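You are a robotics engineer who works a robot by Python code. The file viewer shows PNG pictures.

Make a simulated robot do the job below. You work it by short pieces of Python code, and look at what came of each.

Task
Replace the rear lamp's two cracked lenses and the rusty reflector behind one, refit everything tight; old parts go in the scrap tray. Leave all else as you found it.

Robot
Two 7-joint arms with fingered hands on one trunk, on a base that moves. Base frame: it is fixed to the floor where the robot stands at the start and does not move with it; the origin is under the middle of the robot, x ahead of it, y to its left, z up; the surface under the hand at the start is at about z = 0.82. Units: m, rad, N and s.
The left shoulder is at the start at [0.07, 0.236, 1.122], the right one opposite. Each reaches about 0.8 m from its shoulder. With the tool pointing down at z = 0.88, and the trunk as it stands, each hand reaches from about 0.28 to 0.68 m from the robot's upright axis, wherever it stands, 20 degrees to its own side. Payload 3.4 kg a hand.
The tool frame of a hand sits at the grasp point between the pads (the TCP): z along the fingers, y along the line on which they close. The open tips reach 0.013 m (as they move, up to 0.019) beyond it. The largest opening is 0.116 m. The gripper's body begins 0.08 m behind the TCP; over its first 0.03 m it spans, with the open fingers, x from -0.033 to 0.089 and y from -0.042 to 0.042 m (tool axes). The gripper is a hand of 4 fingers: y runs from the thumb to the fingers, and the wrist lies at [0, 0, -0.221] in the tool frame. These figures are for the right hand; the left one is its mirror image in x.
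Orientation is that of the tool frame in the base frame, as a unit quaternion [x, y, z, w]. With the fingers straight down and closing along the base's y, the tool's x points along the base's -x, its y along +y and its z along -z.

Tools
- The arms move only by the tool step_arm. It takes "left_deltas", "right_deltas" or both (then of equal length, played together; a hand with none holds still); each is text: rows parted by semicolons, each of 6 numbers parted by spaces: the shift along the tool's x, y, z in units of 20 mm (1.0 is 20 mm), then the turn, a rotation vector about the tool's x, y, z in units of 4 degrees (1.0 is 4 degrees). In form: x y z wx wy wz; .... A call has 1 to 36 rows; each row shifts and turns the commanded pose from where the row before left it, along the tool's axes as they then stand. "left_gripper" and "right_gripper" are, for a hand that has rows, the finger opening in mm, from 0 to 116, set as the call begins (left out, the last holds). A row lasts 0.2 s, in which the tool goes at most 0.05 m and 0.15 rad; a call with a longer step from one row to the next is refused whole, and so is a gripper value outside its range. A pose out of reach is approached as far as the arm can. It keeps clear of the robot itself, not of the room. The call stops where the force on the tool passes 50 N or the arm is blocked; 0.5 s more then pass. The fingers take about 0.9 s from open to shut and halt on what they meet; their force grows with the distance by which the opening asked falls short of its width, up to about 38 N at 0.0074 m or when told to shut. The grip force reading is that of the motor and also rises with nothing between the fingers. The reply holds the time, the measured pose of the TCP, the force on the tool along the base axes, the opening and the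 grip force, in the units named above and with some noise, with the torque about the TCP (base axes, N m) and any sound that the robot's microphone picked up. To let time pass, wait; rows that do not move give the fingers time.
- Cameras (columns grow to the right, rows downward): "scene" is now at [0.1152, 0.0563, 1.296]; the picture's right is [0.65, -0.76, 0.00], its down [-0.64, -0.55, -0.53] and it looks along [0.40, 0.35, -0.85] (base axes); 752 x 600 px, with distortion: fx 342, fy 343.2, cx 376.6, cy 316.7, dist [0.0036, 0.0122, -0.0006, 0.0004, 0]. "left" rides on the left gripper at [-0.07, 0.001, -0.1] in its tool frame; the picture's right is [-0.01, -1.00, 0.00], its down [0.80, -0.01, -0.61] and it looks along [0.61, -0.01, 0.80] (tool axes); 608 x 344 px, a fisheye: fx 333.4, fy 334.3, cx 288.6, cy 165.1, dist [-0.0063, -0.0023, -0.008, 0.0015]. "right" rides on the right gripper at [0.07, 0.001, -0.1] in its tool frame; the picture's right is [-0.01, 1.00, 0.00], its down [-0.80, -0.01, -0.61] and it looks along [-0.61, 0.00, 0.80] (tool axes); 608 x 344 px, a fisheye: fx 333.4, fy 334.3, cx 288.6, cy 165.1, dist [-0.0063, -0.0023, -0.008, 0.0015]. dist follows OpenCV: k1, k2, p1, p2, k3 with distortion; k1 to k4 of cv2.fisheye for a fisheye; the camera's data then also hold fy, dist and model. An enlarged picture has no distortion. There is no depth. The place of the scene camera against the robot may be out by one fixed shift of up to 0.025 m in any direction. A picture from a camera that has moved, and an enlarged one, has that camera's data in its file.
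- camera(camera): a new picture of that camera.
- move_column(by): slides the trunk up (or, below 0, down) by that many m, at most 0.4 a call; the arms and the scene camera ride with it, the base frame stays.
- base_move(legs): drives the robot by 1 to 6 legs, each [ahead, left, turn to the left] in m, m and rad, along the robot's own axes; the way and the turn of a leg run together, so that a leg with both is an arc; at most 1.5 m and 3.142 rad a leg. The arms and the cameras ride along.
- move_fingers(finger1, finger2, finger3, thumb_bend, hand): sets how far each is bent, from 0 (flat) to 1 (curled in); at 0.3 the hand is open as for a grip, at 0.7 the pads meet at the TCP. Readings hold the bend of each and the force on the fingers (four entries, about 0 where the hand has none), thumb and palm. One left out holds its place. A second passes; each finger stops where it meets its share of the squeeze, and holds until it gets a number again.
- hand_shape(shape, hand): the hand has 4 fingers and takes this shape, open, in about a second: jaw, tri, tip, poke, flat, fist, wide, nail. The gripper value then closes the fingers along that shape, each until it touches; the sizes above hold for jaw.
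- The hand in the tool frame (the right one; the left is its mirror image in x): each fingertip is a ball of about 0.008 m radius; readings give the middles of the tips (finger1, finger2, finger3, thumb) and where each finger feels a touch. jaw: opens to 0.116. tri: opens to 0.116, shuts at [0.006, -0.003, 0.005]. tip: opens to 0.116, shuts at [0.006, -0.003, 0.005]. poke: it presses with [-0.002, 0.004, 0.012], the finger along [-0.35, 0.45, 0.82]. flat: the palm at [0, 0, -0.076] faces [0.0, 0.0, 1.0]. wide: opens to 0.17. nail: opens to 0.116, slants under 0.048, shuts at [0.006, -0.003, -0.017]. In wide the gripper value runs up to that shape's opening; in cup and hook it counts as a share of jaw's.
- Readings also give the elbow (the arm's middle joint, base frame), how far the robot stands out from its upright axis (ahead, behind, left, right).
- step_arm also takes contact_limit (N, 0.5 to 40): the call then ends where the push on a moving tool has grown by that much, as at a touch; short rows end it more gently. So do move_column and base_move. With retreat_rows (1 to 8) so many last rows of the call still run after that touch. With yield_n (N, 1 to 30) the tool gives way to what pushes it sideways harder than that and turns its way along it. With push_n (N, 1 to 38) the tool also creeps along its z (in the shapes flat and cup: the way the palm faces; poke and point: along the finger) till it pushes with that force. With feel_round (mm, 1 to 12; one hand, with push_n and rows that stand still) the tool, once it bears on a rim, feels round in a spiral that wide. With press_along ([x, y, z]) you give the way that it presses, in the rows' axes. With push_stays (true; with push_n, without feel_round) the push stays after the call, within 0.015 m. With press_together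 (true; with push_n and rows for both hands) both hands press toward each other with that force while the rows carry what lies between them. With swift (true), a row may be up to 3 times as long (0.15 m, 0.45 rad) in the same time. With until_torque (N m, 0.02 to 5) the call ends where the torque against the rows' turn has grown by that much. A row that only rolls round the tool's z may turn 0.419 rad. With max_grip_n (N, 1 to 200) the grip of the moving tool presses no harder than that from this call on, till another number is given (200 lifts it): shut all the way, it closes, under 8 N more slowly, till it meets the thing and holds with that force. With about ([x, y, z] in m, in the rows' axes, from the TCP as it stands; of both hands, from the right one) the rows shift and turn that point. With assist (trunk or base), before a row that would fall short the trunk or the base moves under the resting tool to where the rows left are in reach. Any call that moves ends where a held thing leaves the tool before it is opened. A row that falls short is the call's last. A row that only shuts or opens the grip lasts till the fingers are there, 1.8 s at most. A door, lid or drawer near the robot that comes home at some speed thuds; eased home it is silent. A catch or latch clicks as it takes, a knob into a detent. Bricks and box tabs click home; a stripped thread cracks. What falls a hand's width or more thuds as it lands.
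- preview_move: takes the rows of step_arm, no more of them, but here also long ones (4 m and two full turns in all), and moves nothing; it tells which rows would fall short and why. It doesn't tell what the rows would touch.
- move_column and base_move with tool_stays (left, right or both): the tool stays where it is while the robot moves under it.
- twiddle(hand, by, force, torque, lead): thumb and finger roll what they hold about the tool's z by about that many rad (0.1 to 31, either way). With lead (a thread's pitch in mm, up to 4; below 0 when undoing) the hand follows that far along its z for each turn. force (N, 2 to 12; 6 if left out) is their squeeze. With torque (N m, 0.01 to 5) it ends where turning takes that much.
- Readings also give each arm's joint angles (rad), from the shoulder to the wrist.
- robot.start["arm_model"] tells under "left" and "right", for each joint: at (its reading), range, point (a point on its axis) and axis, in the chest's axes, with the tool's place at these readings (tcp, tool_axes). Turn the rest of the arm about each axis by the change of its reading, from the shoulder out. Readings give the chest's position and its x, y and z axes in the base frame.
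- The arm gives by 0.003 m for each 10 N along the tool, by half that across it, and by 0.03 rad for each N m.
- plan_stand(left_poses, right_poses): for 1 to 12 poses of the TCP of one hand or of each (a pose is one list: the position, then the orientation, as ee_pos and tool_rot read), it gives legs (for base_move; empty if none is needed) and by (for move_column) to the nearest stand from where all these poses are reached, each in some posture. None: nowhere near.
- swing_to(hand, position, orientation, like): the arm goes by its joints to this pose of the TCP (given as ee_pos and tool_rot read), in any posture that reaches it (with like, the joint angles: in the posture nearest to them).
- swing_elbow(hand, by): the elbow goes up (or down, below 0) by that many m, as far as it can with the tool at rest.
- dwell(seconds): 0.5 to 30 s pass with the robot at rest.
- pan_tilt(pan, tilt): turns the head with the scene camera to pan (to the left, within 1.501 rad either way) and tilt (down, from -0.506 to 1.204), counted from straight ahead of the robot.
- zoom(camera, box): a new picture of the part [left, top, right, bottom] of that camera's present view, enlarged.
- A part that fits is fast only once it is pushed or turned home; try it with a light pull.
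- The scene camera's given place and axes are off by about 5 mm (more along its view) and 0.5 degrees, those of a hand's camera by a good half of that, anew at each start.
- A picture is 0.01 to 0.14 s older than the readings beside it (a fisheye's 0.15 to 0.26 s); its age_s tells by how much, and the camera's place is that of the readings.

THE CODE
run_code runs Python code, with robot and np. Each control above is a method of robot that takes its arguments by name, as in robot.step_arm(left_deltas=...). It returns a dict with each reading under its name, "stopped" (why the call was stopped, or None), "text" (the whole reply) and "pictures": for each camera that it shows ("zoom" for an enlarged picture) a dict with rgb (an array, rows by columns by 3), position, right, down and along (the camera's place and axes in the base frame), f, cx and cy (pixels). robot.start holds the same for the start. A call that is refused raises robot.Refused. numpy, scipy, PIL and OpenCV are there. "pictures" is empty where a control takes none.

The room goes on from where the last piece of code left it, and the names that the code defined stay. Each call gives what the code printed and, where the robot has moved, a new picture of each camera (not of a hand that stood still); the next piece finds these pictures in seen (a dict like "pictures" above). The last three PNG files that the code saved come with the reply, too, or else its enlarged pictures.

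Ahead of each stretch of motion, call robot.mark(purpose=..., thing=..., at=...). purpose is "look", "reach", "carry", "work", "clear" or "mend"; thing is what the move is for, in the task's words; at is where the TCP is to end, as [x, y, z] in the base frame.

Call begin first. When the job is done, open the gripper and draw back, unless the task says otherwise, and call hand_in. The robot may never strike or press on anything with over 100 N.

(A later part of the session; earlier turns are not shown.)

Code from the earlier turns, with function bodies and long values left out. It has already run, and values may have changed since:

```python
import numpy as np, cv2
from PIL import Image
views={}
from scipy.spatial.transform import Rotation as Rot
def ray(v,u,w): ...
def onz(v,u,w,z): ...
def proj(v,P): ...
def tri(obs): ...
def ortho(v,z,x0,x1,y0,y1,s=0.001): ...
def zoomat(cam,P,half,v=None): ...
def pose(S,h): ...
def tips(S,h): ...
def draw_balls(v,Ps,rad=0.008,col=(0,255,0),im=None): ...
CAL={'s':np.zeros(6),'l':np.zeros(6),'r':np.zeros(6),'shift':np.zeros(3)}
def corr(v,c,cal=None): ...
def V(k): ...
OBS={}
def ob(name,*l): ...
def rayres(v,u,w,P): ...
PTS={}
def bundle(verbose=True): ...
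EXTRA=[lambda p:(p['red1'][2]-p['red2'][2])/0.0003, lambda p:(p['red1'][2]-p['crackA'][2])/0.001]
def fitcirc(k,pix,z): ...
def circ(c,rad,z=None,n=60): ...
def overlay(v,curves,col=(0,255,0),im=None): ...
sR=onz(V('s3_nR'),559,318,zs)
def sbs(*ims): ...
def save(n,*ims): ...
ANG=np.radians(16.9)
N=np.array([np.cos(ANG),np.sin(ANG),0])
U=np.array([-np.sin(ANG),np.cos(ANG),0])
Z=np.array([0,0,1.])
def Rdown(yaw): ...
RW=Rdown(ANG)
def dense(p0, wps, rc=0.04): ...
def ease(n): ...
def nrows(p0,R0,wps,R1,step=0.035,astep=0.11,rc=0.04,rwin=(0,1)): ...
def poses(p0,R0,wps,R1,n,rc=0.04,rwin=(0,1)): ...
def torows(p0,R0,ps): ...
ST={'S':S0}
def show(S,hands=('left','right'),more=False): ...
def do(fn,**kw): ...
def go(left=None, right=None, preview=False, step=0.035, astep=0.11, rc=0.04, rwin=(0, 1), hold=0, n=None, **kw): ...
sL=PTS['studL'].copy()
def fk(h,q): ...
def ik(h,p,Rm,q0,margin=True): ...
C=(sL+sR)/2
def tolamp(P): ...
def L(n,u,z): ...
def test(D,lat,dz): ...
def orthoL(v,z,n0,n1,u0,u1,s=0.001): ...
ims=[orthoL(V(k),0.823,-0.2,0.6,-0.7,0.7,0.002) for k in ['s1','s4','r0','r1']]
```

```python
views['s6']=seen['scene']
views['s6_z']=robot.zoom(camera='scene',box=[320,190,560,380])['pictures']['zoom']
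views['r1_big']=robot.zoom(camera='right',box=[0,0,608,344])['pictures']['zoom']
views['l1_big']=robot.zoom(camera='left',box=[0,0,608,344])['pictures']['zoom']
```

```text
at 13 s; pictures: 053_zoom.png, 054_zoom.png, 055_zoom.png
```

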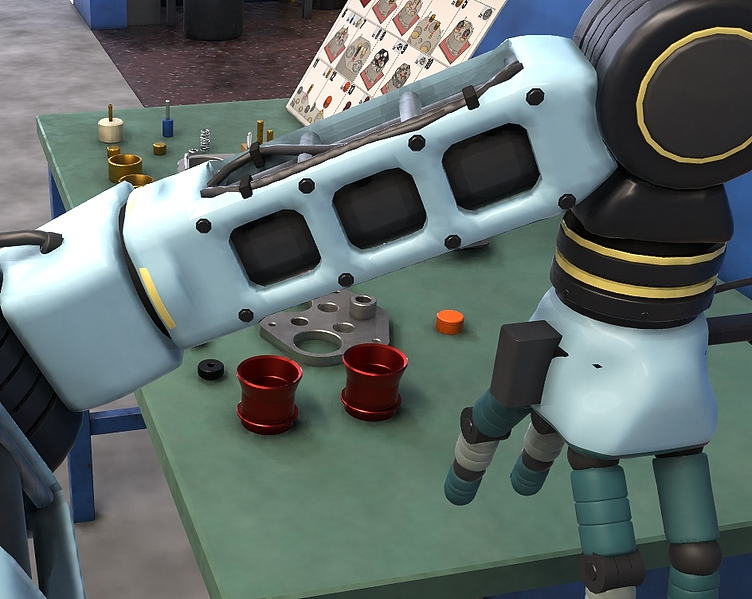

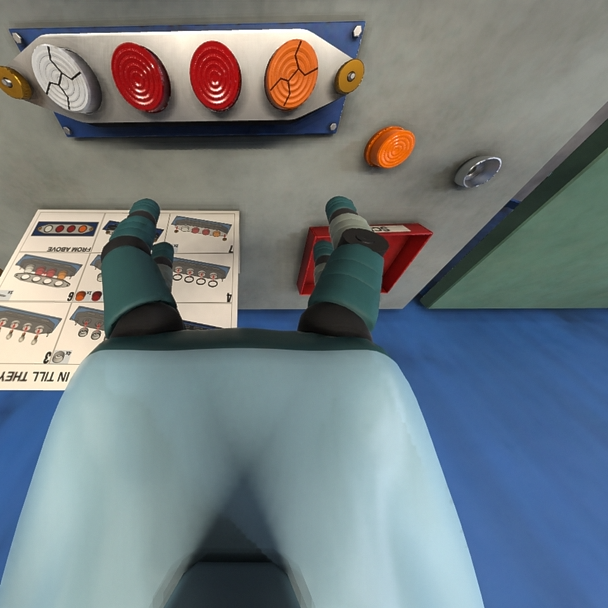

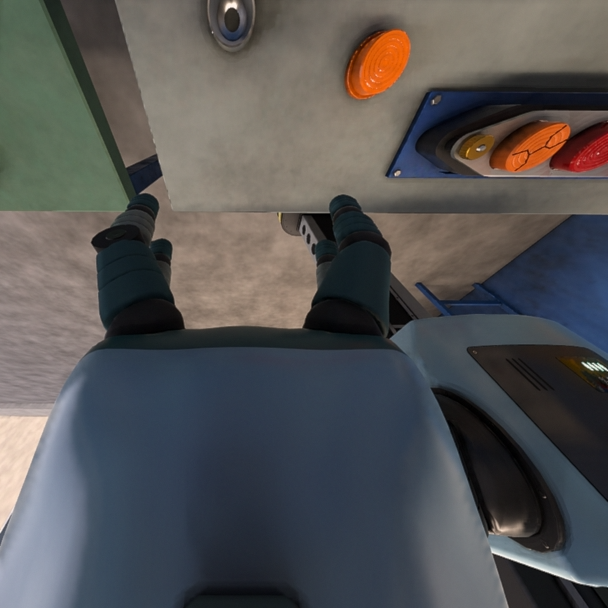

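```python
print('sheet TL',[tolamp(tri([(V('s3'),467,11),(V('s2'),664,160),(V('r1_big'),236,392)])[0])], tri([(V('s3'),467,11),(V('s2'),664,160),(V('s4'),448,9)]))
print('sheet TL',tolamp(tri([(V('s3'),467,11),(V('r0'),545,337)])[0]))
print('back foot',tolamp(onz(V('r1_z1'),297,299,0.823)),'front foot',tolamp(onz(V('r1_z1'),294,17,0.823)),'table back',tolamp(onz(V('r1_z1'),330,462,0.823)))
S=ST['S']
CH=np.array(S['chest position']); CA=np.array(S['chest axes']).T
def tochest(p,Rm): return CA.T@(p-CH),CA.T@Rm
print('check fk',CH+CA@fk('left',S['left_joint angles'])[0],S['left_ee_pos'])
ML=np.array([N,U,Z]).T
def RL(yaw=0,pitch=0,roll=0):
    # tool down with y along N, spun by yaw about its own axis (ccw from above), then tipped forward by pitch, to the right by roll (degrees)
    return Rot.from_rotvec(-N*np.radians(roll))*Rot.from_rotvec(-U*np.radians(pitch))*Rdown(ANG+np.radians(yaw))
for yaw,pitch,roll,P in [(90,60,30,(0.38,0.22,1.03)),(90,50,30,(0.36,0.22,1.0)),(120,55,15,(0.38,0.24,1.0)),(135,50,0,(0.36,0.24,1.0)),(90,70,40,(0.42,0.2,1.05)),(110,60,25,(0.40,0.22,1.02))]:
    R=RL(yaw,pitch,roll); p=L(*P); cam=p+R.apply([-0.07,0,-0.1]); al=R.apply([0.61,0,0.8])
    q,e,m,el=ik('left',*tochest(p,R.as_matrix()),S['left_joint angles'])
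    Mc=R.as_matrix()@np.array([[0,-1,0],[.8,0,-.61],[.61,0,.8]]).T
    angs=[]
    for T in [(0.42,0.0,0.83),(0.42,-0.35,0.83),(0.54,-0.35,0.83),(0.54,0,0.83)]:
        c=Mc.T@(L(*T)-cam); angs.append((round(np.degrees(np.arctan2(c[0],c[2]))),round(np.degrees(np.arctan2(c[1],c[2])))))
    print(yaw,pitch,roll,'cam',tolamp(cam),'along',ML.T@al,'err',round(e,4),'q',q.round(2),'margin',m.min().round(2),angs)
```

```text
sheet TL [array([0.347 , 0.0562, 1.0827])] (array([0.6328, 0.3439, 1.0795]), [0.0009, 0.0018, 0.0009])
sheet TL [0.5501 0.0934 1.0214]
back foot [0.3786 0.0565 0.823 ] front foot [0.1892 0.0593 0.823 ] table back [0.5565 0.0774 0.823 ]
check fk [0.1369 0.6183 1.0304] [0.1391, 0.6193, 1.0315]
90 60 30 cam [0.3284 0.2753 1.1258] along [ 0.3878 -0.4641 -0.8039] err 0.0611 q [-1.15  2.48  1.04  1.33  1.1  -0.34  3.  ] margin 0.0 [(13, 10), (35, 14), (33, 2), (11, -6)]
90 50 30 cam [0.3284 0.279  1.1021] along [ 0.2207 -0.4908 -0.85  ] err 0.0021 q [-1.07  2.57  0.73  1.3   2.03 -0.23  2.36] margin 0.0 [(15, -1), (36, 3), (35, -8), (14, -17)]
120 55 15 cam [0.3329 0.3015 1.0943] along [ 0.3523 -0.5254 -0.7823] err 0.1246 q [-1.15  2.49  1.12  1.29  1.19 -0.53  3.  ] margin 0.0 [(12, 12), (30, 22), (31, 12), (15, -3)]
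135 50 0 cam [0.3152 0.2895 1.1022] along [ 0.3356 -0.4313 -0.8447] err 0.1537 q [-1.15  2.51  1.24  1.35  1.11 -0.85  3.  ] margin 0.0 [(15, 13), (33, 28), (35, 18), (20, -2)]
90 70 40 cam [0.35   0.2643 1.1266] along [ 0.5431 -0.5443 -0.6487] err 0.3996 q [-1.15  2.37  1.6   1.63  0.34 -0.8   3.  ] margin 0.0 [(2, 23), (26, 26), (24, 16), (2, 7)]
110 60 25 cam [0.3463 0.2869 1.1068] along [ 0.4062 -0.5679 -0.7243] err 0.2162 q [-1.15  2.45  1.31  1.34  0.95 -0.54  3.  ] margin 0.0 [(5, 14), (26, 22), (26, 12), (7, -1)]
at 13 s; pictures: none, as the robot has not moved
```

```python
for yaw,pitch,roll,P in [(90,65,0,(0.40,0.26,1.05)),(90,70,15,(0.42,0.24,1.06)),(70,65,15,(0.41,0.24,1.05)),(90,75,25,(0.43,0.22,1.06)),(60,70,20,(0.42,0.26,1.05)),(80,60,20,(0.39,0.25,1.02))]:
    R=RL(yaw,pitch,roll); p=L(*P); cam=p+R.apply([-0.07,0,-0.1]); al=R.apply([0.61,0,0.8])
    Mc=R.as_matrix()@np.array([[0,-1,0],[.8,0,-.61],[.61,0,.8]]).T
    angs=[]
    for T in [(0.42,0.0,0.83),(0.42,-0.35,0.83),(0.54,-0.35,0.83),(0.54,0,0.83)]:
        c=Mc.T@(L(*T)-cam); angs.append((round(np.degrees(np.arctan2(c[0],c[2]))),round(np.degrees(np.arctan2(c[1],c[2])))))
    print(yaw,pitch,roll,'cam',tolamp(cam),'along',ML.T@al,angs)
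    r=go(left=([p],R),preview=True,step=0.045,astep=0.14)
```

```text
90 65 0 cam [0.339  0.26   1.1557] along [ 0.4672  0.     -0.8909] [(38, 14), (62, 14), (58, -4), (34, -4)]
14 every row is in reach
left fingertips at the last pose, as now bent (base frame): [[0.608, 0.616, 1.065], [0.593, 0.611, 1.03], [0.631, 0.485, 1.03], [0.646, 0.489, 1.064]]
90 70 15 cam [0.35   0.2659 1.1566] along [ 0.5431 -0.2192 -0.818 ] [(25, 22), (49, 24), (45, 11), (22, 6)]
14 left hand would fall short: row 13, 14 (row 13: joint 1, 7 at its end (1 is at the shoulder); short by 0.017 m and 0.052 rad; another posture of the arm reaches the last pose; with assist the robot looks for a place from which the rows are in reach)
left fingertips at the last pose, as now bent (base frame): [[0.631, 0.604, 1.058], [0.621, 0.591, 1.024], [0.658, 0.469, 1.058], [0.668, 0.481, 1.092]]
70 65 15 cam [0.3472 0.2432 1.1546] along [ 0.4828 -0.0204 -0.8824] [(37, 10), (61, 0), (56, -15), (31, -7)]
14 left hand would fall short: row 14 (row 14: joint 1, 2 at its end (1 is at the shoulder); short by 0.011 m and 0.017 rad; another posture of the arm reaches the last pose; with assist the robot looks for a place from which the rows are in reach)
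left fingertips at the last pose, as now bent (base frame): [[0.633, 0.599, 1.069], [0.617, 0.598, 1.034], [0.637, 0.468, 1.027], [0.653, 0.468, 1.061]]
90 75 25 cam [0.3515 0.2595 1.1447] along [ 0.6149 -0.3365 -0.7217] [(16, 28), (41, 30), (37, 19), (13, 12)]
15 left hand would fall short: row 12, 13, 14, 15 (row 12: joint 1, 7 at its end (1 is at the shoulder); short by 0.011 m and 0.035 rad; another posture of the arm reaches the last pose; with assist the robot looks for a place from which the rows are in reach)
left fingertips at the last pose, as now bent (base frame): [[0.645, 0.586, 1.047], [0.64, 0.568, 1.014], [0.675, 0.454, 1.07], [0.68, 0.472, 1.103]]
60 70 20 cam [0.3468 0.2583 1.1476] along [ 0.5711  0.0232 -0.8279] [(44, 11), (65, -4), (59, -18), (36, -6)]
14 left hand would fall short: row 14 (row 14: joint 1, 2 at its end (1 is at the shoulder); short by 0.009 m and 0.017 rad; another posture of the arm reaches the last pose; with assist the robot looks for a place from which the rows are in reach)
left fingertips at the last pose, as now bent (base frame): [[0.637, 0.618, 1.075], [0.625, 0.622, 1.04], [0.64, 0.492, 1.02], [0.653, 0.489, 1.056]]
80 60 20 cam [0.3379 0.2761 1.1272] along [ 0.3925 -0.2152 -0.901 ] [(30, 7), (51, 6), (48, -8), (26, -9)]
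14 every row is in reach
left fingertips at the last pose, as now bent (base frame): [[0.608, 0.605, 1.021], [0.591, 0.595, 0.988], [0.618, 0.468, 1.014], [0.634, 0.478, 1.047]]
at 13 s; pictures: scene
```

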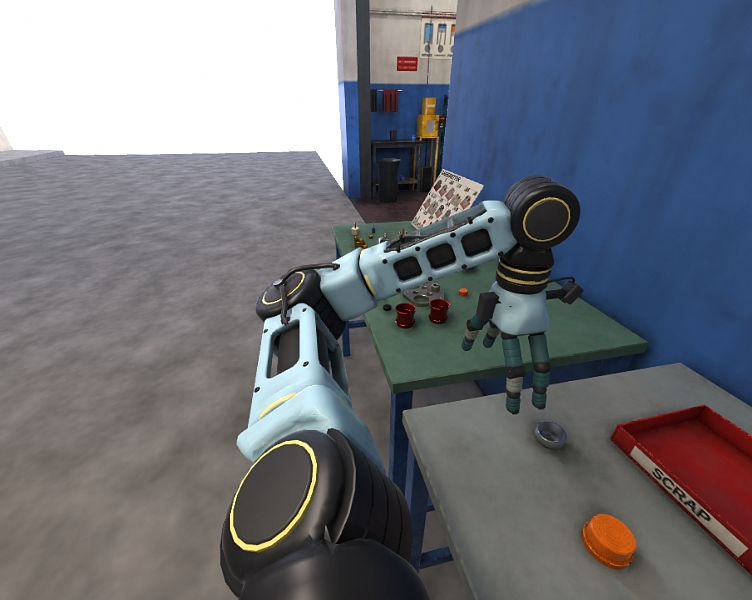

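```python
R=RL(75,62,17); p=L(0.402,0.255,1.03)
r=go(left=([p],R),right=([[sR[0],sR[1],0.965]],RW),preview=True,step=0.045,astep=0.14)
if 'every row' not in r['text']:
    R=RL(80,60,20); p=L(0.39,0.25,1.02)
    r=go(left=([p],R),right=([[sR[0],sR[1],0.965]],RW),preview=True,step=0.045,astep=0.14)
if 'every row' in r['text']:
    robot.mark(purpose='look',thing='spare white lens, behind the instruction stand',at=p.round(3).tolist())
    do('pan_tilt',pan=0.2,tilt=1.08)
    S=go(left=([p],R),right=([[sR[0],sR[1],0.965]],RW),step=0.045,astep=0.14,left_gripper=116,right_gripper=116)
    show(S,more=True)
    views['l2_big']=robot.zoom(camera='left',box=[200,0,608,344])['pictures']['zoom']
```

```text
14 every row is in reach
left fingertips at the last pose, as now bent (base frame): [[0.62, 0.613, 1.04], [0.603, 0.608, 1.006], [0.626, 0.478, 1.014], [0.642, 0.483, 1.048]]
right fingertips at the last pose, as now bent (base frame): [[0.419, 0.048, 0.96], [0.43, 0.012, 0.96], [0.303, -0.027, 0.96], [0.292, 0.01, 0.96]]
t 18.4 stopped: None
left p [0.6172 0.545  1.0301] yaw 99.9 z [0.885 0.127] F [0.2, 0.0, -0.3] M [-0.05, -0.01, -0.02] w 0.1156 g 0.0 ff [0.0, 0.1, 0.1, 0.1, 0.0, 0.0]
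  tips [[-0.0183, 0.0662, 0.0047], [0.0195, 0.066, 0.0038], [0.0194, -0.0663, 0.005], [-0.0191, -0.0663, 0.0052]] q [-1.166, 2.553, 0.888, 1.223, 1.127, -0.33, 2.676] elbow [0.123, 0.5396, 1.1985]
right p [0.3618 0.0087 0.9644] yaw 16.8 z [0. 0.] F [0.0, -0.2, -0.5] M [0.03, -0.02, -0.02] w 0.1157 g 0.1 ff [0.2, 0.0, 0.0, 0.0, 0.0, 0.1]
  tips [[0.0188, 0.066, 0.0055], [-0.0194, 0.0655, 0.0047], [-0.0185, -0.0664, 0.005], [0.019, -0.0668, 0.0049]] q [1.676, 1.1, -1.459, 2.229, 1.735, -1.702, 1.148] elbow [0.2931, -0.2869, 1.139]
  * left joints allow a turn about the tool's z of [5.585, -0.349]
  * right joints allow a turn about the tool's z of [1.745, -4.014]
at 18 s; pictures: scene, right, left, 066_zoom.png
```

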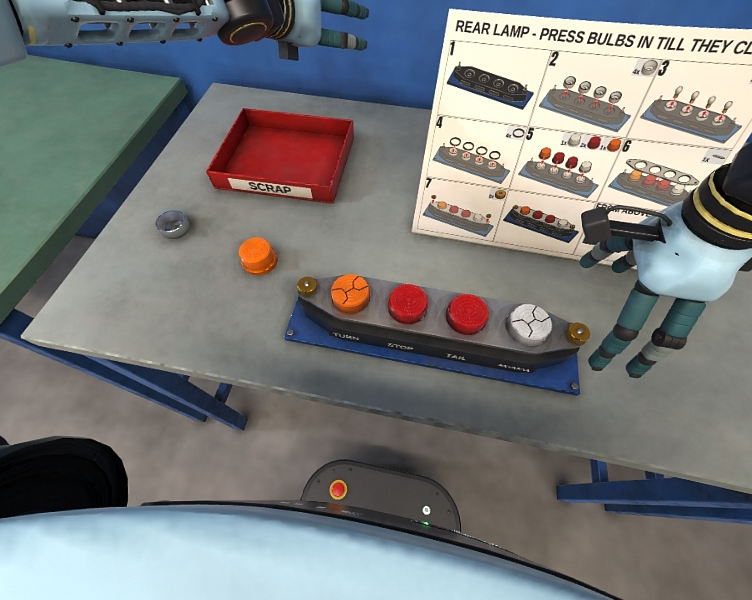

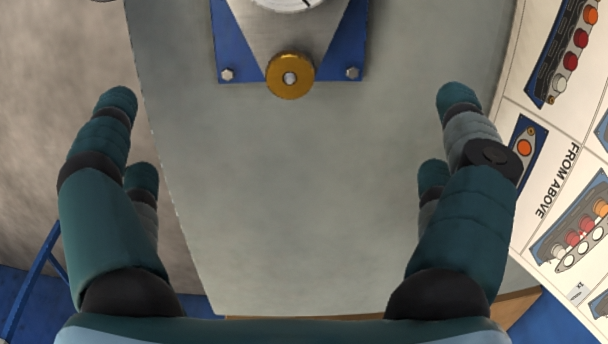

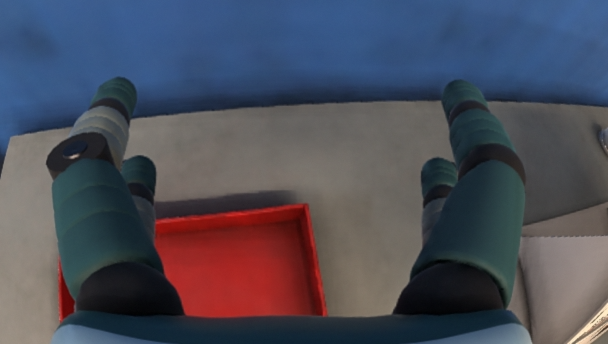

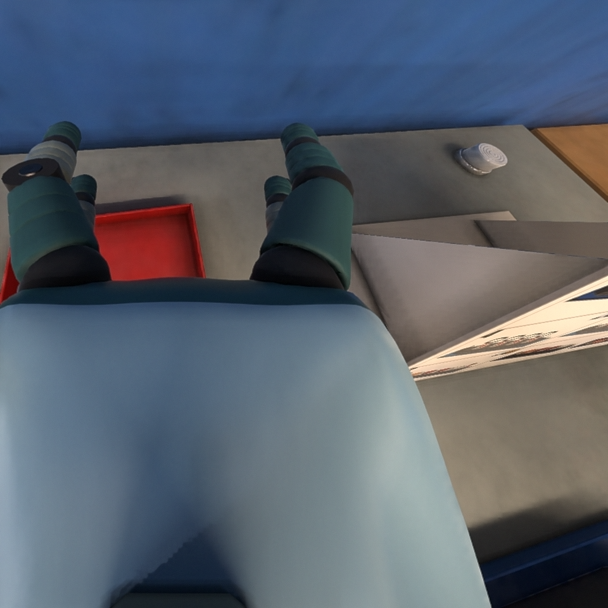

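```python
views['l2']=seen['left']; views['r2']=seen['right']; views['s7']=seen['scene']
views['l2_w']=robot.zoom(camera='left',box=[560,110,608,170])['pictures']['zoom']
views['l2_w2']=robot.zoom(camera='left',box=[470,80,608,344])['pictures']['zoom']
views['r2_nut']=robot.zoom(camera='right',box=[240,20,340,120])['pictures']['zoom']
print(tolamp(onz(V('l2_big'),492,153,0.854)),tolamp(onz(V('l2_big'),474,162,0.825)))
print('foot',tolamp(onz(V('l2_big'),353,226,0.826)),tolamp(onz(V('l2_big'),510,211,0.826)),tolamp(onz(V('l2_big'),477,221,0.826)),tolamp(onz(V('l2_big'),353,234,0.826)))
print('table corner',tolamp(onz(V('l2_big'),526,126,0.823)))
```

```text
[ 0.4821 -0.3779  0.854 ] [ 0.4789 -0.3816  0.825 ]
foot [ 0.3798 -0.0465  0.826 ] [ 0.3749 -0.366   0.826 ] [ 0.3646 -0.2831  0.826 ] [ 0.3674 -0.0398  0.826 ]
table corner [ 0.5628 -0.6112  0.823 ]
at 18 s; pictures: 068_zoom.png, 069_zoom.png, 070_zoom.png
```

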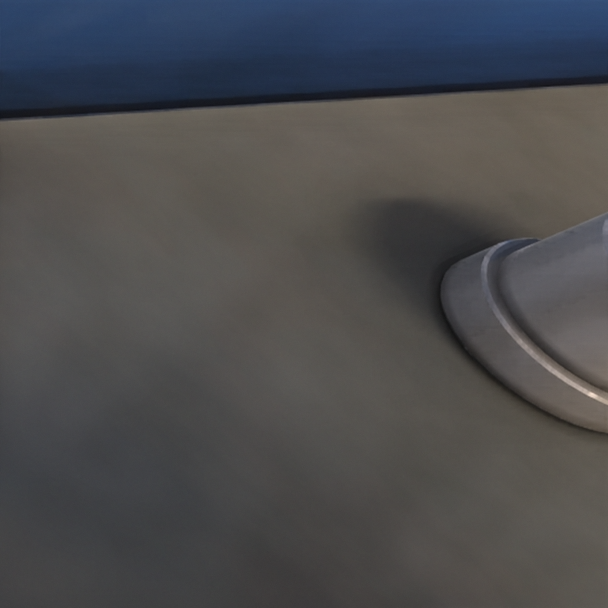

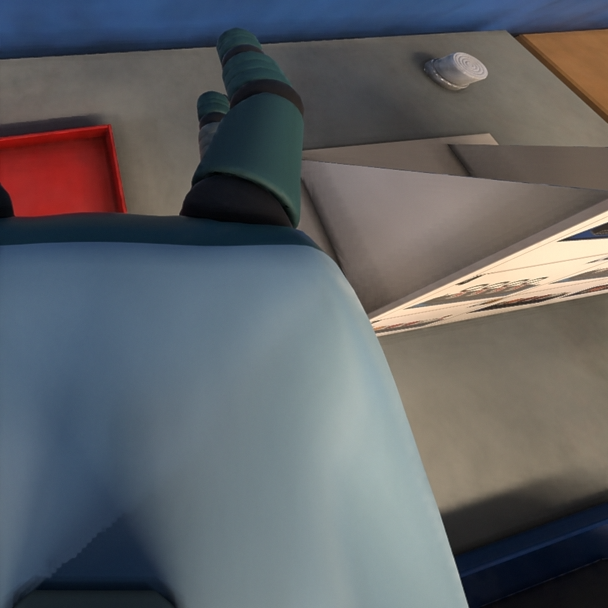

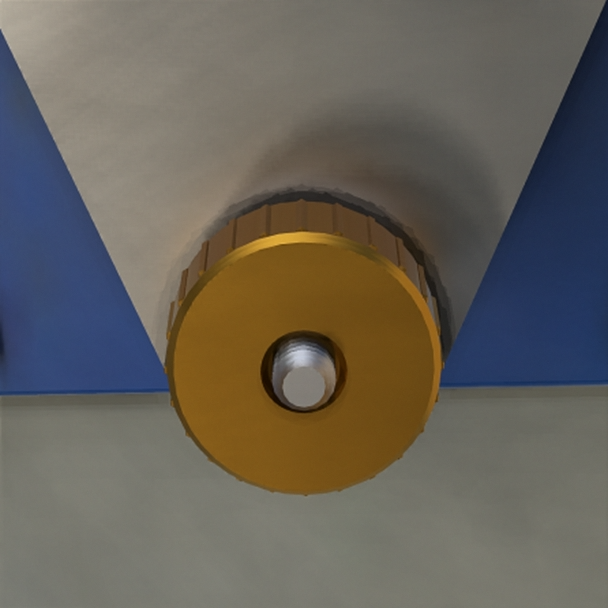

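```python
print(ST['S']['stands out'])
views['s7_base']=robot.zoom(camera='scene',box=[280,400,752,600])['pictures']['zoom']
views['r2_big']=robot.zoom(camera='right',box=[0,100,200,344])['pictures']['zoom']
Image.fromarray(views['l1_big']['rgb'][180:480,250:608]).resize((1074,900),Image.BICUBIC).save('a.png')
save('b.png',views['s7_base']['rgb'],views['r2_big']['rgb'])
W=L(0.481,-0.379,0.845)
for R in [RL(0,0,0),RL(0,0,-18),RL(-45,14,-14),RL(-90,30,-20)]:
    print(robot.plan_stand(right_poses=[list(W)+list(R.as_quat())])['text'])
```

```text
[0.804, 0.263, 0.445, 0.53]
legs: [[0.225, -0.15, 0.0], [0.0, 0.0, 0.262]]
by: 0.0
legs: [[0.225, -0.225, 0.0], [0.0, 0.0, 0.262]]
by: 0.0
legs: [[0.225, -0.15, 0.0], [0.0, 0.0, 0.262]]
by: 0.0
legs: [[0.225, -0.15, 0.0]]
by: 0.0
at 18 s; pictures: scene, a.png, b.png
```

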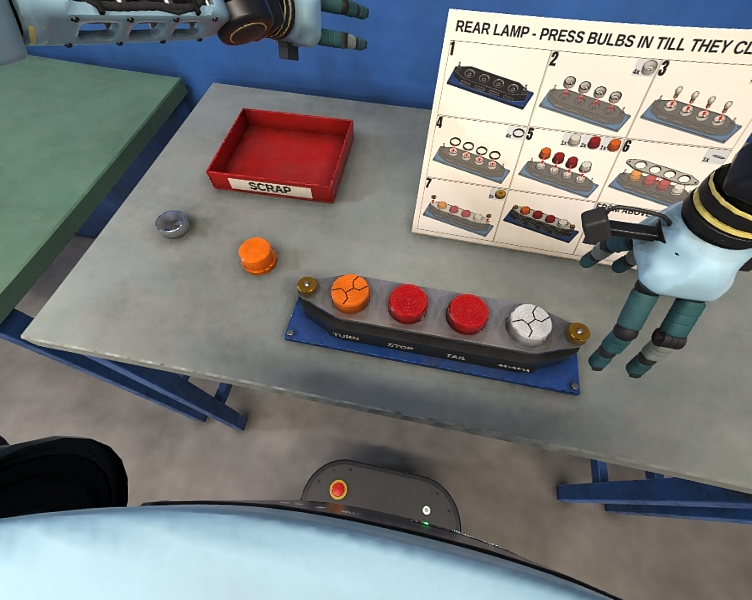

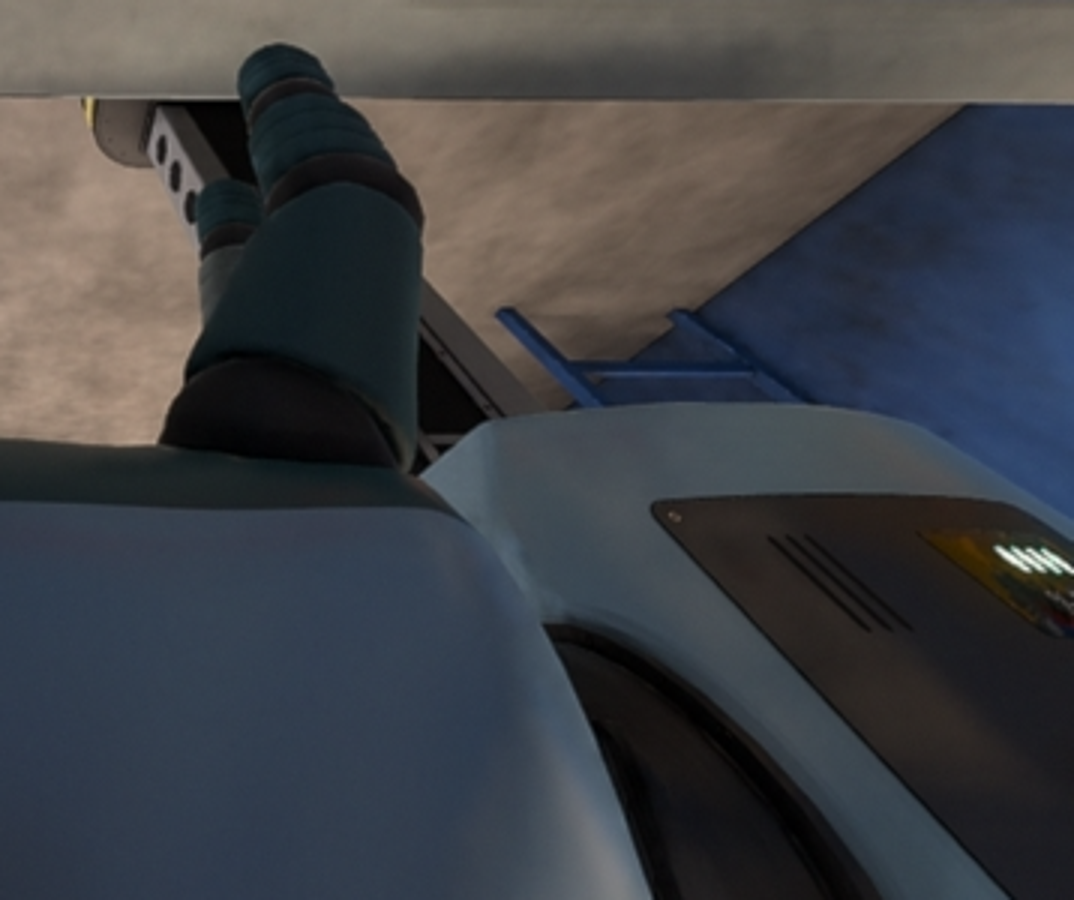

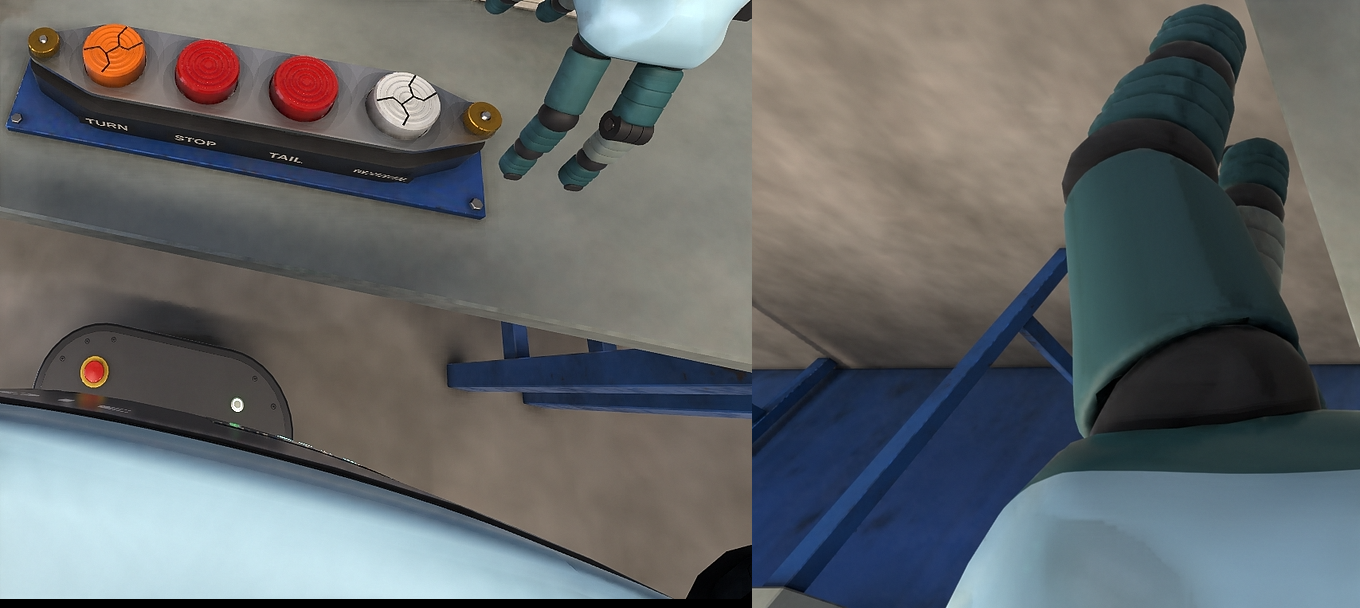

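```python
for k in views: views[k]['hd']=0.004 if k[:2] in ('s0','s1','s2','s3','l0','r0') else 0.296
def corr(v,c,cal=None):
    cal=CAL if cal is None else cal
    M=np.array([v['right'],v['down'],v['along']],float).T
    U_,_,Vt=np.linalg.svd(M); M=U_@Vt
    w=dict(v); w['position']=np.array(v['position'],float)+M@cal[c][:3]+(Rot.from_rotvec([0,0,v.get('hd',0.296)]).apply(cal['shift']) if c=='s' else 0)
    M2=M@Rot.from_rotvec(cal[c][3:]).as_matrix()
    w['right'],w['down'],w['along']=M2[:,0],M2[:,1],M2[:,2]
    return w
CAMN={'s':'scene','l':'left','r':'right'}
def snap(key,P=None,half=50):
    cam=CAMN[key[0]]
    v=robot.camera(camera=cam)['pictures'][cam]; v['hd']=ST['S']['robot x, y, heading'][2]
    if P is not None:
        u,w=proj(corr(v,key[0]),P)[0]; H,W_=v['rgb'].shape[:2]
        hw=half; hh=half*(H/W_ if cam=='scene' else 1)
        u=min(max(u,hw),W_-hw); w=min(max(w,hh),H-hh); hd=v['hd']
        v=robot.zoom(camera=cam,box=[int(u-hw),int(w-hh),int(u+hw),int(w+hh)])['pictures']['zoom']; v['hd']=hd
    views[key]=v; return V(key)
snap('s7_nR',L(0,-0.15,0.9),62); snap('s7_nL',L(0,0.15,0.9),62)
r=go(left=([[sL[0],sL[1],0.965]],RW),preview=True,step=0.045,astep=0.14)
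if 'every row' in r['text']:
    robot.mark(purpose='reach',thing='left thumb nut of the rear lamp',at=[float(sL[0]),float(sL[1]),0.965])
    S=go(left=([[sL[0],sL[1],0.965]],RW),step=0.045,astep=0.14)
    robot.mark(purpose='reach',thing='right thumb nut of the rear lamp',at=[float(sR[0]),float(sR[1]),0.90])
    S=do('hand_shape',shape='tip',hand='right')
    show(S,more=True)
    snap('l3_nut',sL,50)
    save('a.png',views['s7_nL']['rgb'],views['s7_nR']['rgb']); save('b.png',views['l3_nut']['rgb'])
```

```text
16 every row is in reach
left fingertips at the last pose, as now bent (base frame): [[0.327, 0.36, 0.959], [0.316, 0.396, 0.96], [0.189, 0.358, 0.96], [0.2, 0.321, 0.96]]
t 23.8 stopped: None
left p [0.2566 0.3584 0.9645] yaw 16.8 z [0.004 0.002] F [-0.2, 0.5, -1.0] M [-0.02, -0.06, 0.0] w 0.1156 g 0.1 ff [0.0, 0.0, 0.0, 0.0, 0.0, 0.0]
  tips [[-0.0183, 0.0662, 0.0047], [0.0195, 0.066, 0.0038], [0.0194, -0.0663, 0.005], [-0.0191, -0.0663, 0.0052]] q [-0.737, 2.353, 0.909, 2.189, 2.03, -1.264, 1.133] elbow [0.0392, 0.5603, 1.2658]
right p [0.3616 0.0092 0.9641] yaw 16.8 z [0. 0.] F [0.7, 0.4, -0.6] M [0.02, 0.03, 0.01] w 0.1157 g 0.1 ff [0.0, 0.0, 0.0, 0.1, 0.0, 0.0]
  tips [[0.0188, 0.066, 0.0055], [-0.0194, 0.0655, 0.0047], [-0.0185, -0.0664, 0.005], [0.019, -0.0668, 0.0049]] q [1.674, 1.098, -1.461, 2.229, 1.731, -1.7, 1.148] elbow [0.2946, -0.2854, 1.1427]
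at 24 s; pictures: scene, left, a.png, b.png
```

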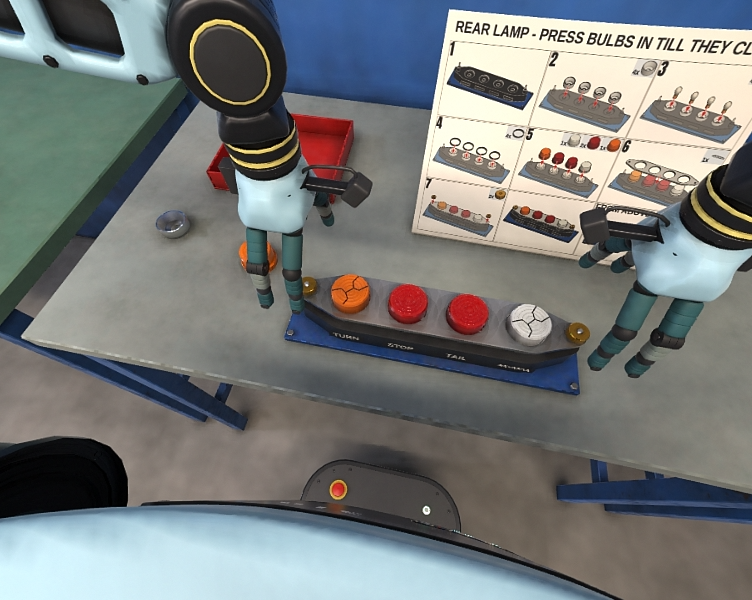

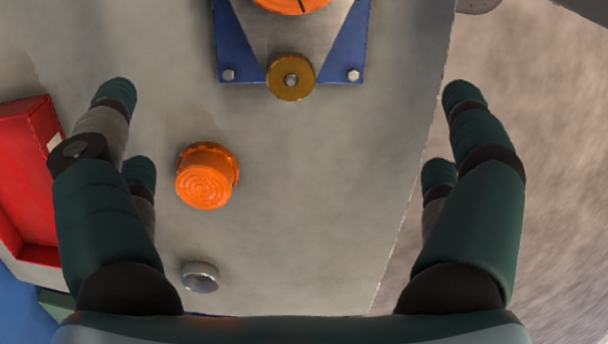

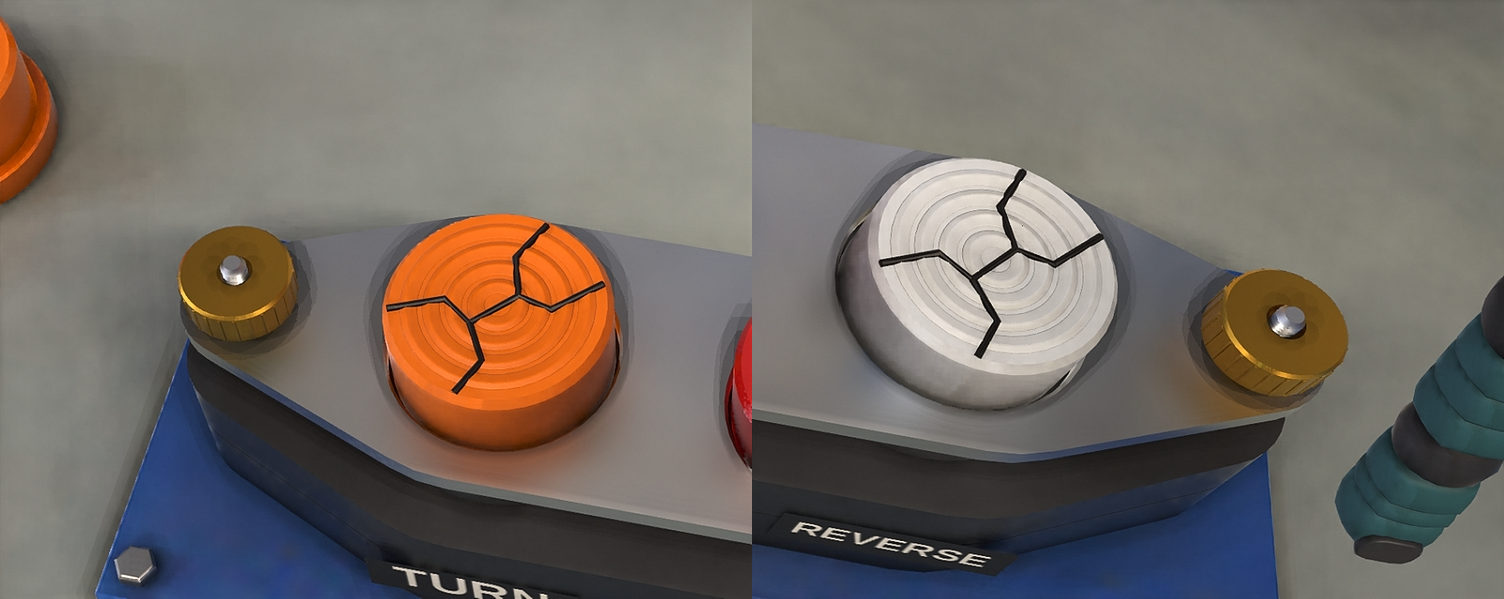

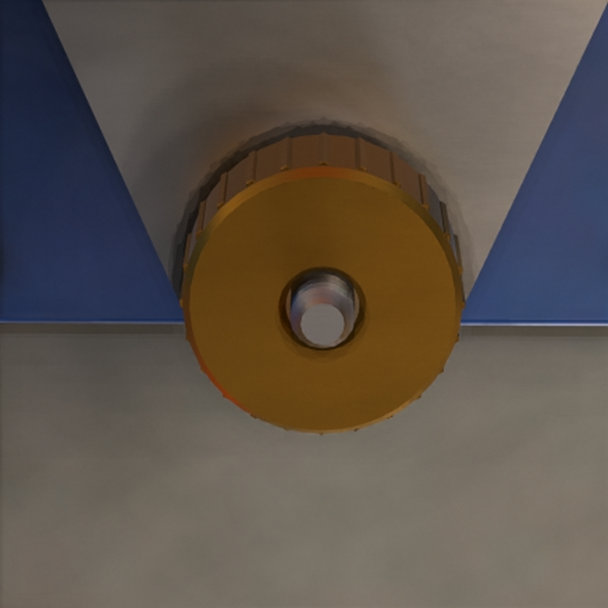

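```python
ob('studL',('s7_nL',233,264),('l3_nut',322,326))
ob('studR',('s3_nR',559,318),('s7_nR',538,316),('r2_nut',303,387),('s1_zoom_lampR',530,184))
ob('boltNL',('s7_nL',134,564))
ob('crackA',('s7_nL',387,308))
ob('newamb',('l1_big',386,58,0.0012),('r1_big',396,148,0.0012))
ob('nutL',('s7_nL',236,271),('l3_nut',322,307),('l0_nL',260,397),('s3_nL',247,231))
ob('nutR',('s7_nR',535,321),('r2_nut',304,370),('s3_nR',556,321))
EXTRA.append(lambda p:(p['studL'][2]-p['studR'][2])/0.0003)
EXTRA.append(lambda p:(p['nutL'][2]-p['nutR'][2])/0.0003)
bundle()
sL=PTS['studL'].copy(); sR=PTS['studR'].copy(); zn=PTS['nutL'][2]
print(np.linalg.norm(sL-sR),np.degrees(np.arctan2(*(sL-sR)[[1,0]])))
def nutcurves(s): return [circ(s,0.013,zn-0.0008),circ(s,0.013,zn-0.010),circ(s,0.004,zn)]
save('a.png',overlay(V('s7_nL'),nutcurves(sL)),overlay(V('s7_nR'),nutcurves(sR)))
save('b.png',overlay(V('l3_nut'),nutcurves(sL)),overlay(V('r2_nut'),nutcurves(sR)),overlay(V('l0_nL'),nutcurves(sL)))
```

```text
{'s': array([-0.0016, -0.0018,  0.0057, -0.0046,  0.0045,  0.005 ]), 'l': array([ 0.0003,  0.0024, -0.0006, -0.0018, -0.0049,  0.0011]), 'r': array([-0.0002, -0.0001, -0.0034, -0.0086, -0.0019,  0.0073]), 'shift': array([ 0.0025, -0.0018,  0.0146])}
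studL [0.2559 0.3597 0.9044] sd [0.0003 0.0004 0.0007] [0.1, 0.4, 0.4, 0.1]
red1 [0.2972 0.2238 0.9064] sd [0.0005 0.0005 0.0009] [0.1, 0.1]
red2 [0.3206 0.1472 0.9063] sd [0.0006 0.0005 0.0009] [0.3, 0.4]
boltNL [0.2036 0.3694 0.8333] sd [0.0005 0.0005 0.001 ] [0.1, 0.2, 0.3]
crackA [0.2614 0.3217 0.9069] sd [0.0004 0.0004 0.0008] [0.1, 0.1, 0.2]
newamb [0.2945 0.499  0.8521] sd [0.0006 0.0006 0.0009] [0.1, 0.3, 4.2, 2.6]
newref [0.2809 0.6783 0.8391] sd [0.001  0.0024 0.0022] [0.0, 0.0]
studR [0.3617 0.0103 0.9041] sd [0.0005 0.0004 0.0007] [0.2, 0.5, 0.6, 0.8]
nutL [0.256  0.3595 0.9015] sd [0.0003 0.0004 0.0007] [0.4, 0.4, 0.1, 0.1]
nutR [0.3622 0.0104 0.9015] sd [0.0005 0.0005 0.0007] [0.2, 0.4, 0.2]
known [0.9, 1.2, 0.4, 1.6, 1.1, 0.6, 0.2, 1.1, 1.4, 0.6, 0.5, 1.0, 1.5, 0.9]
0.3650079966197763 106.84591757216987
at 24 s; pictures: a.png, b.png
```

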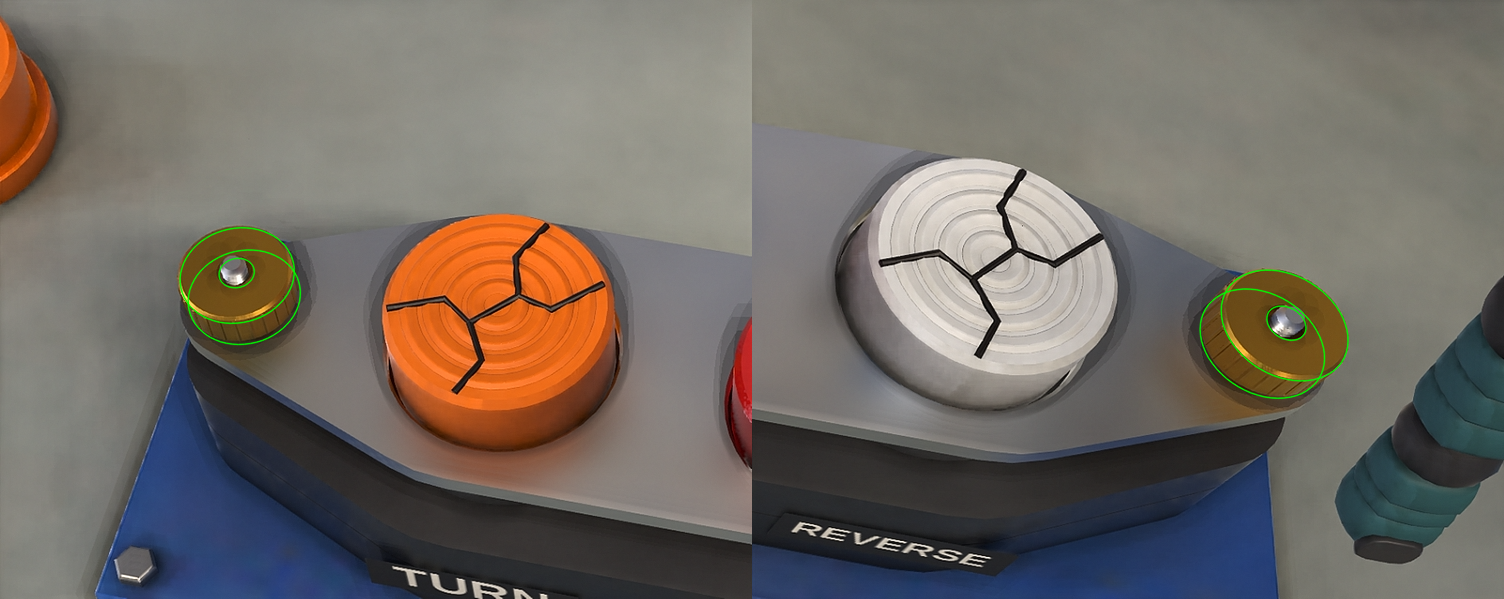

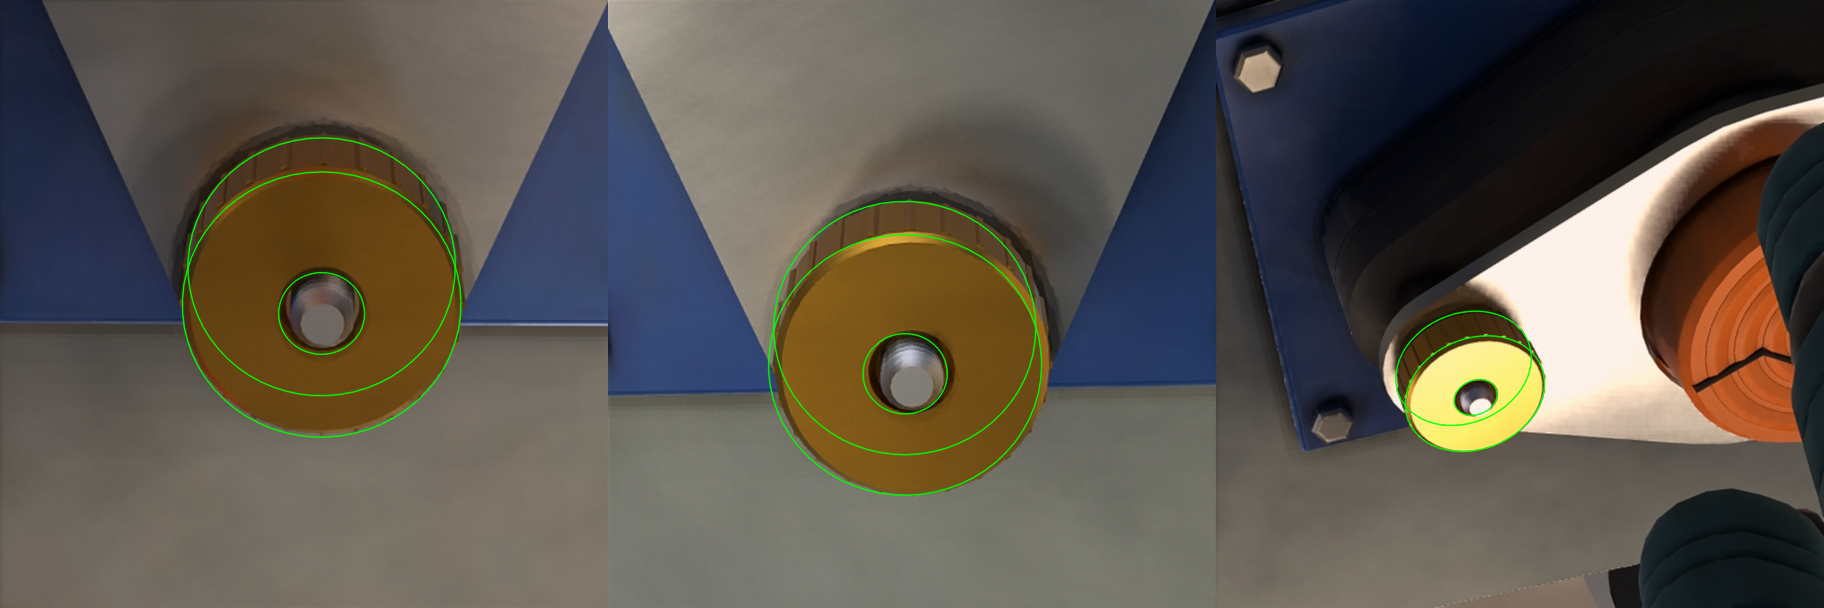

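```python
OBS['newamb']=OBS['newamb'][:2]
bundle(False); sL=PTS['studL'].copy(); sR=PTS['studR'].copy(); print(sL,sR,PTS['nutL'])
C=(sL+sR)/2
robot.mark(purpose='reach',thing='both thumb nuts of the rear lamp',at=[float(sL[0]),float(sL[1]),0.93])
S=do('hand_shape',shape='tip',hand='left')
def tcp_for(P,R,off): return np.array(P,float)-R.apply(off)
pl=tcp_for([sL[0],sL[1],0.925],RW,[-0.008,-0.002,0.005]); pr=tcp_for([sR[0],sR[1],0.925],RW,[0.008,-0.002,0.005])
S=go(left=([pl],RW),right=([pr],RW),step=0.012,left_gripper=38,right_gripper=38,hold=1)
show(S,more=True)
snap('l4_nut',sL,70); snap('r4_nut',sR,70)
save('b.png',draw_balls(V('l4_nut'),tips(S,'left')),draw_balls(V('r4_nut'),tips(S,'right')))
```

```text
[0.2561 0.3598 0.9041] [0.3617 0.0105 0.9039] [0.2562 0.3596 0.9013]
t 26.4 stopped: None
left p [0.2571 0.3682 0.9296] yaw 16.7 z [-0.006 -0.001] F [-0.5, 0.4, -0.5] M [0.0, -0.01, 0.04] w 0.0361 g 0.0 ff [0.0, 0.1, 0.0, 0.1, 0.0, 0.1]
  tips [[-0.0187, 0.0263, 0.0035], [0.0183, 0.0262, 0.0042], [0.0184, -0.0259, 0.0042], [-0.0192, -0.0264, 0.0045]] q [-0.791, 2.344, 0.84, 2.199, 1.95, -1.194, 1.127] elbow [0.0464, 0.5604, 1.2553]
right p [0.3651 0.0049 0.9304] yaw 16.8 z [0. 0.] F [0.9, 0.0, -0.7] M [-0.02, -0.02, -0.02] w 0.0349 g 0.0 ff [0.1, 0.0, 0.0, 0.1, 0.0, 0.0]
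  tips [[0.0186, 0.0235, 0.0037], [-0.0196, 0.023, 0.0044], [-0.0192, -0.0229, 0.0034], [0.0185, -0.0227, 0.0043]] q [1.604, 1.124, -1.501, 2.241, 1.642, -1.639, 1.124] elbow [0.29, -0.288, 1.1281]
  * left joints allow a turn about the tool's z of [4.189, -1.92]
  * right joints allow a turn about the tool's z of [1.745, -4.014]
at 26 s; pictures: scene, right, left, b.png
```

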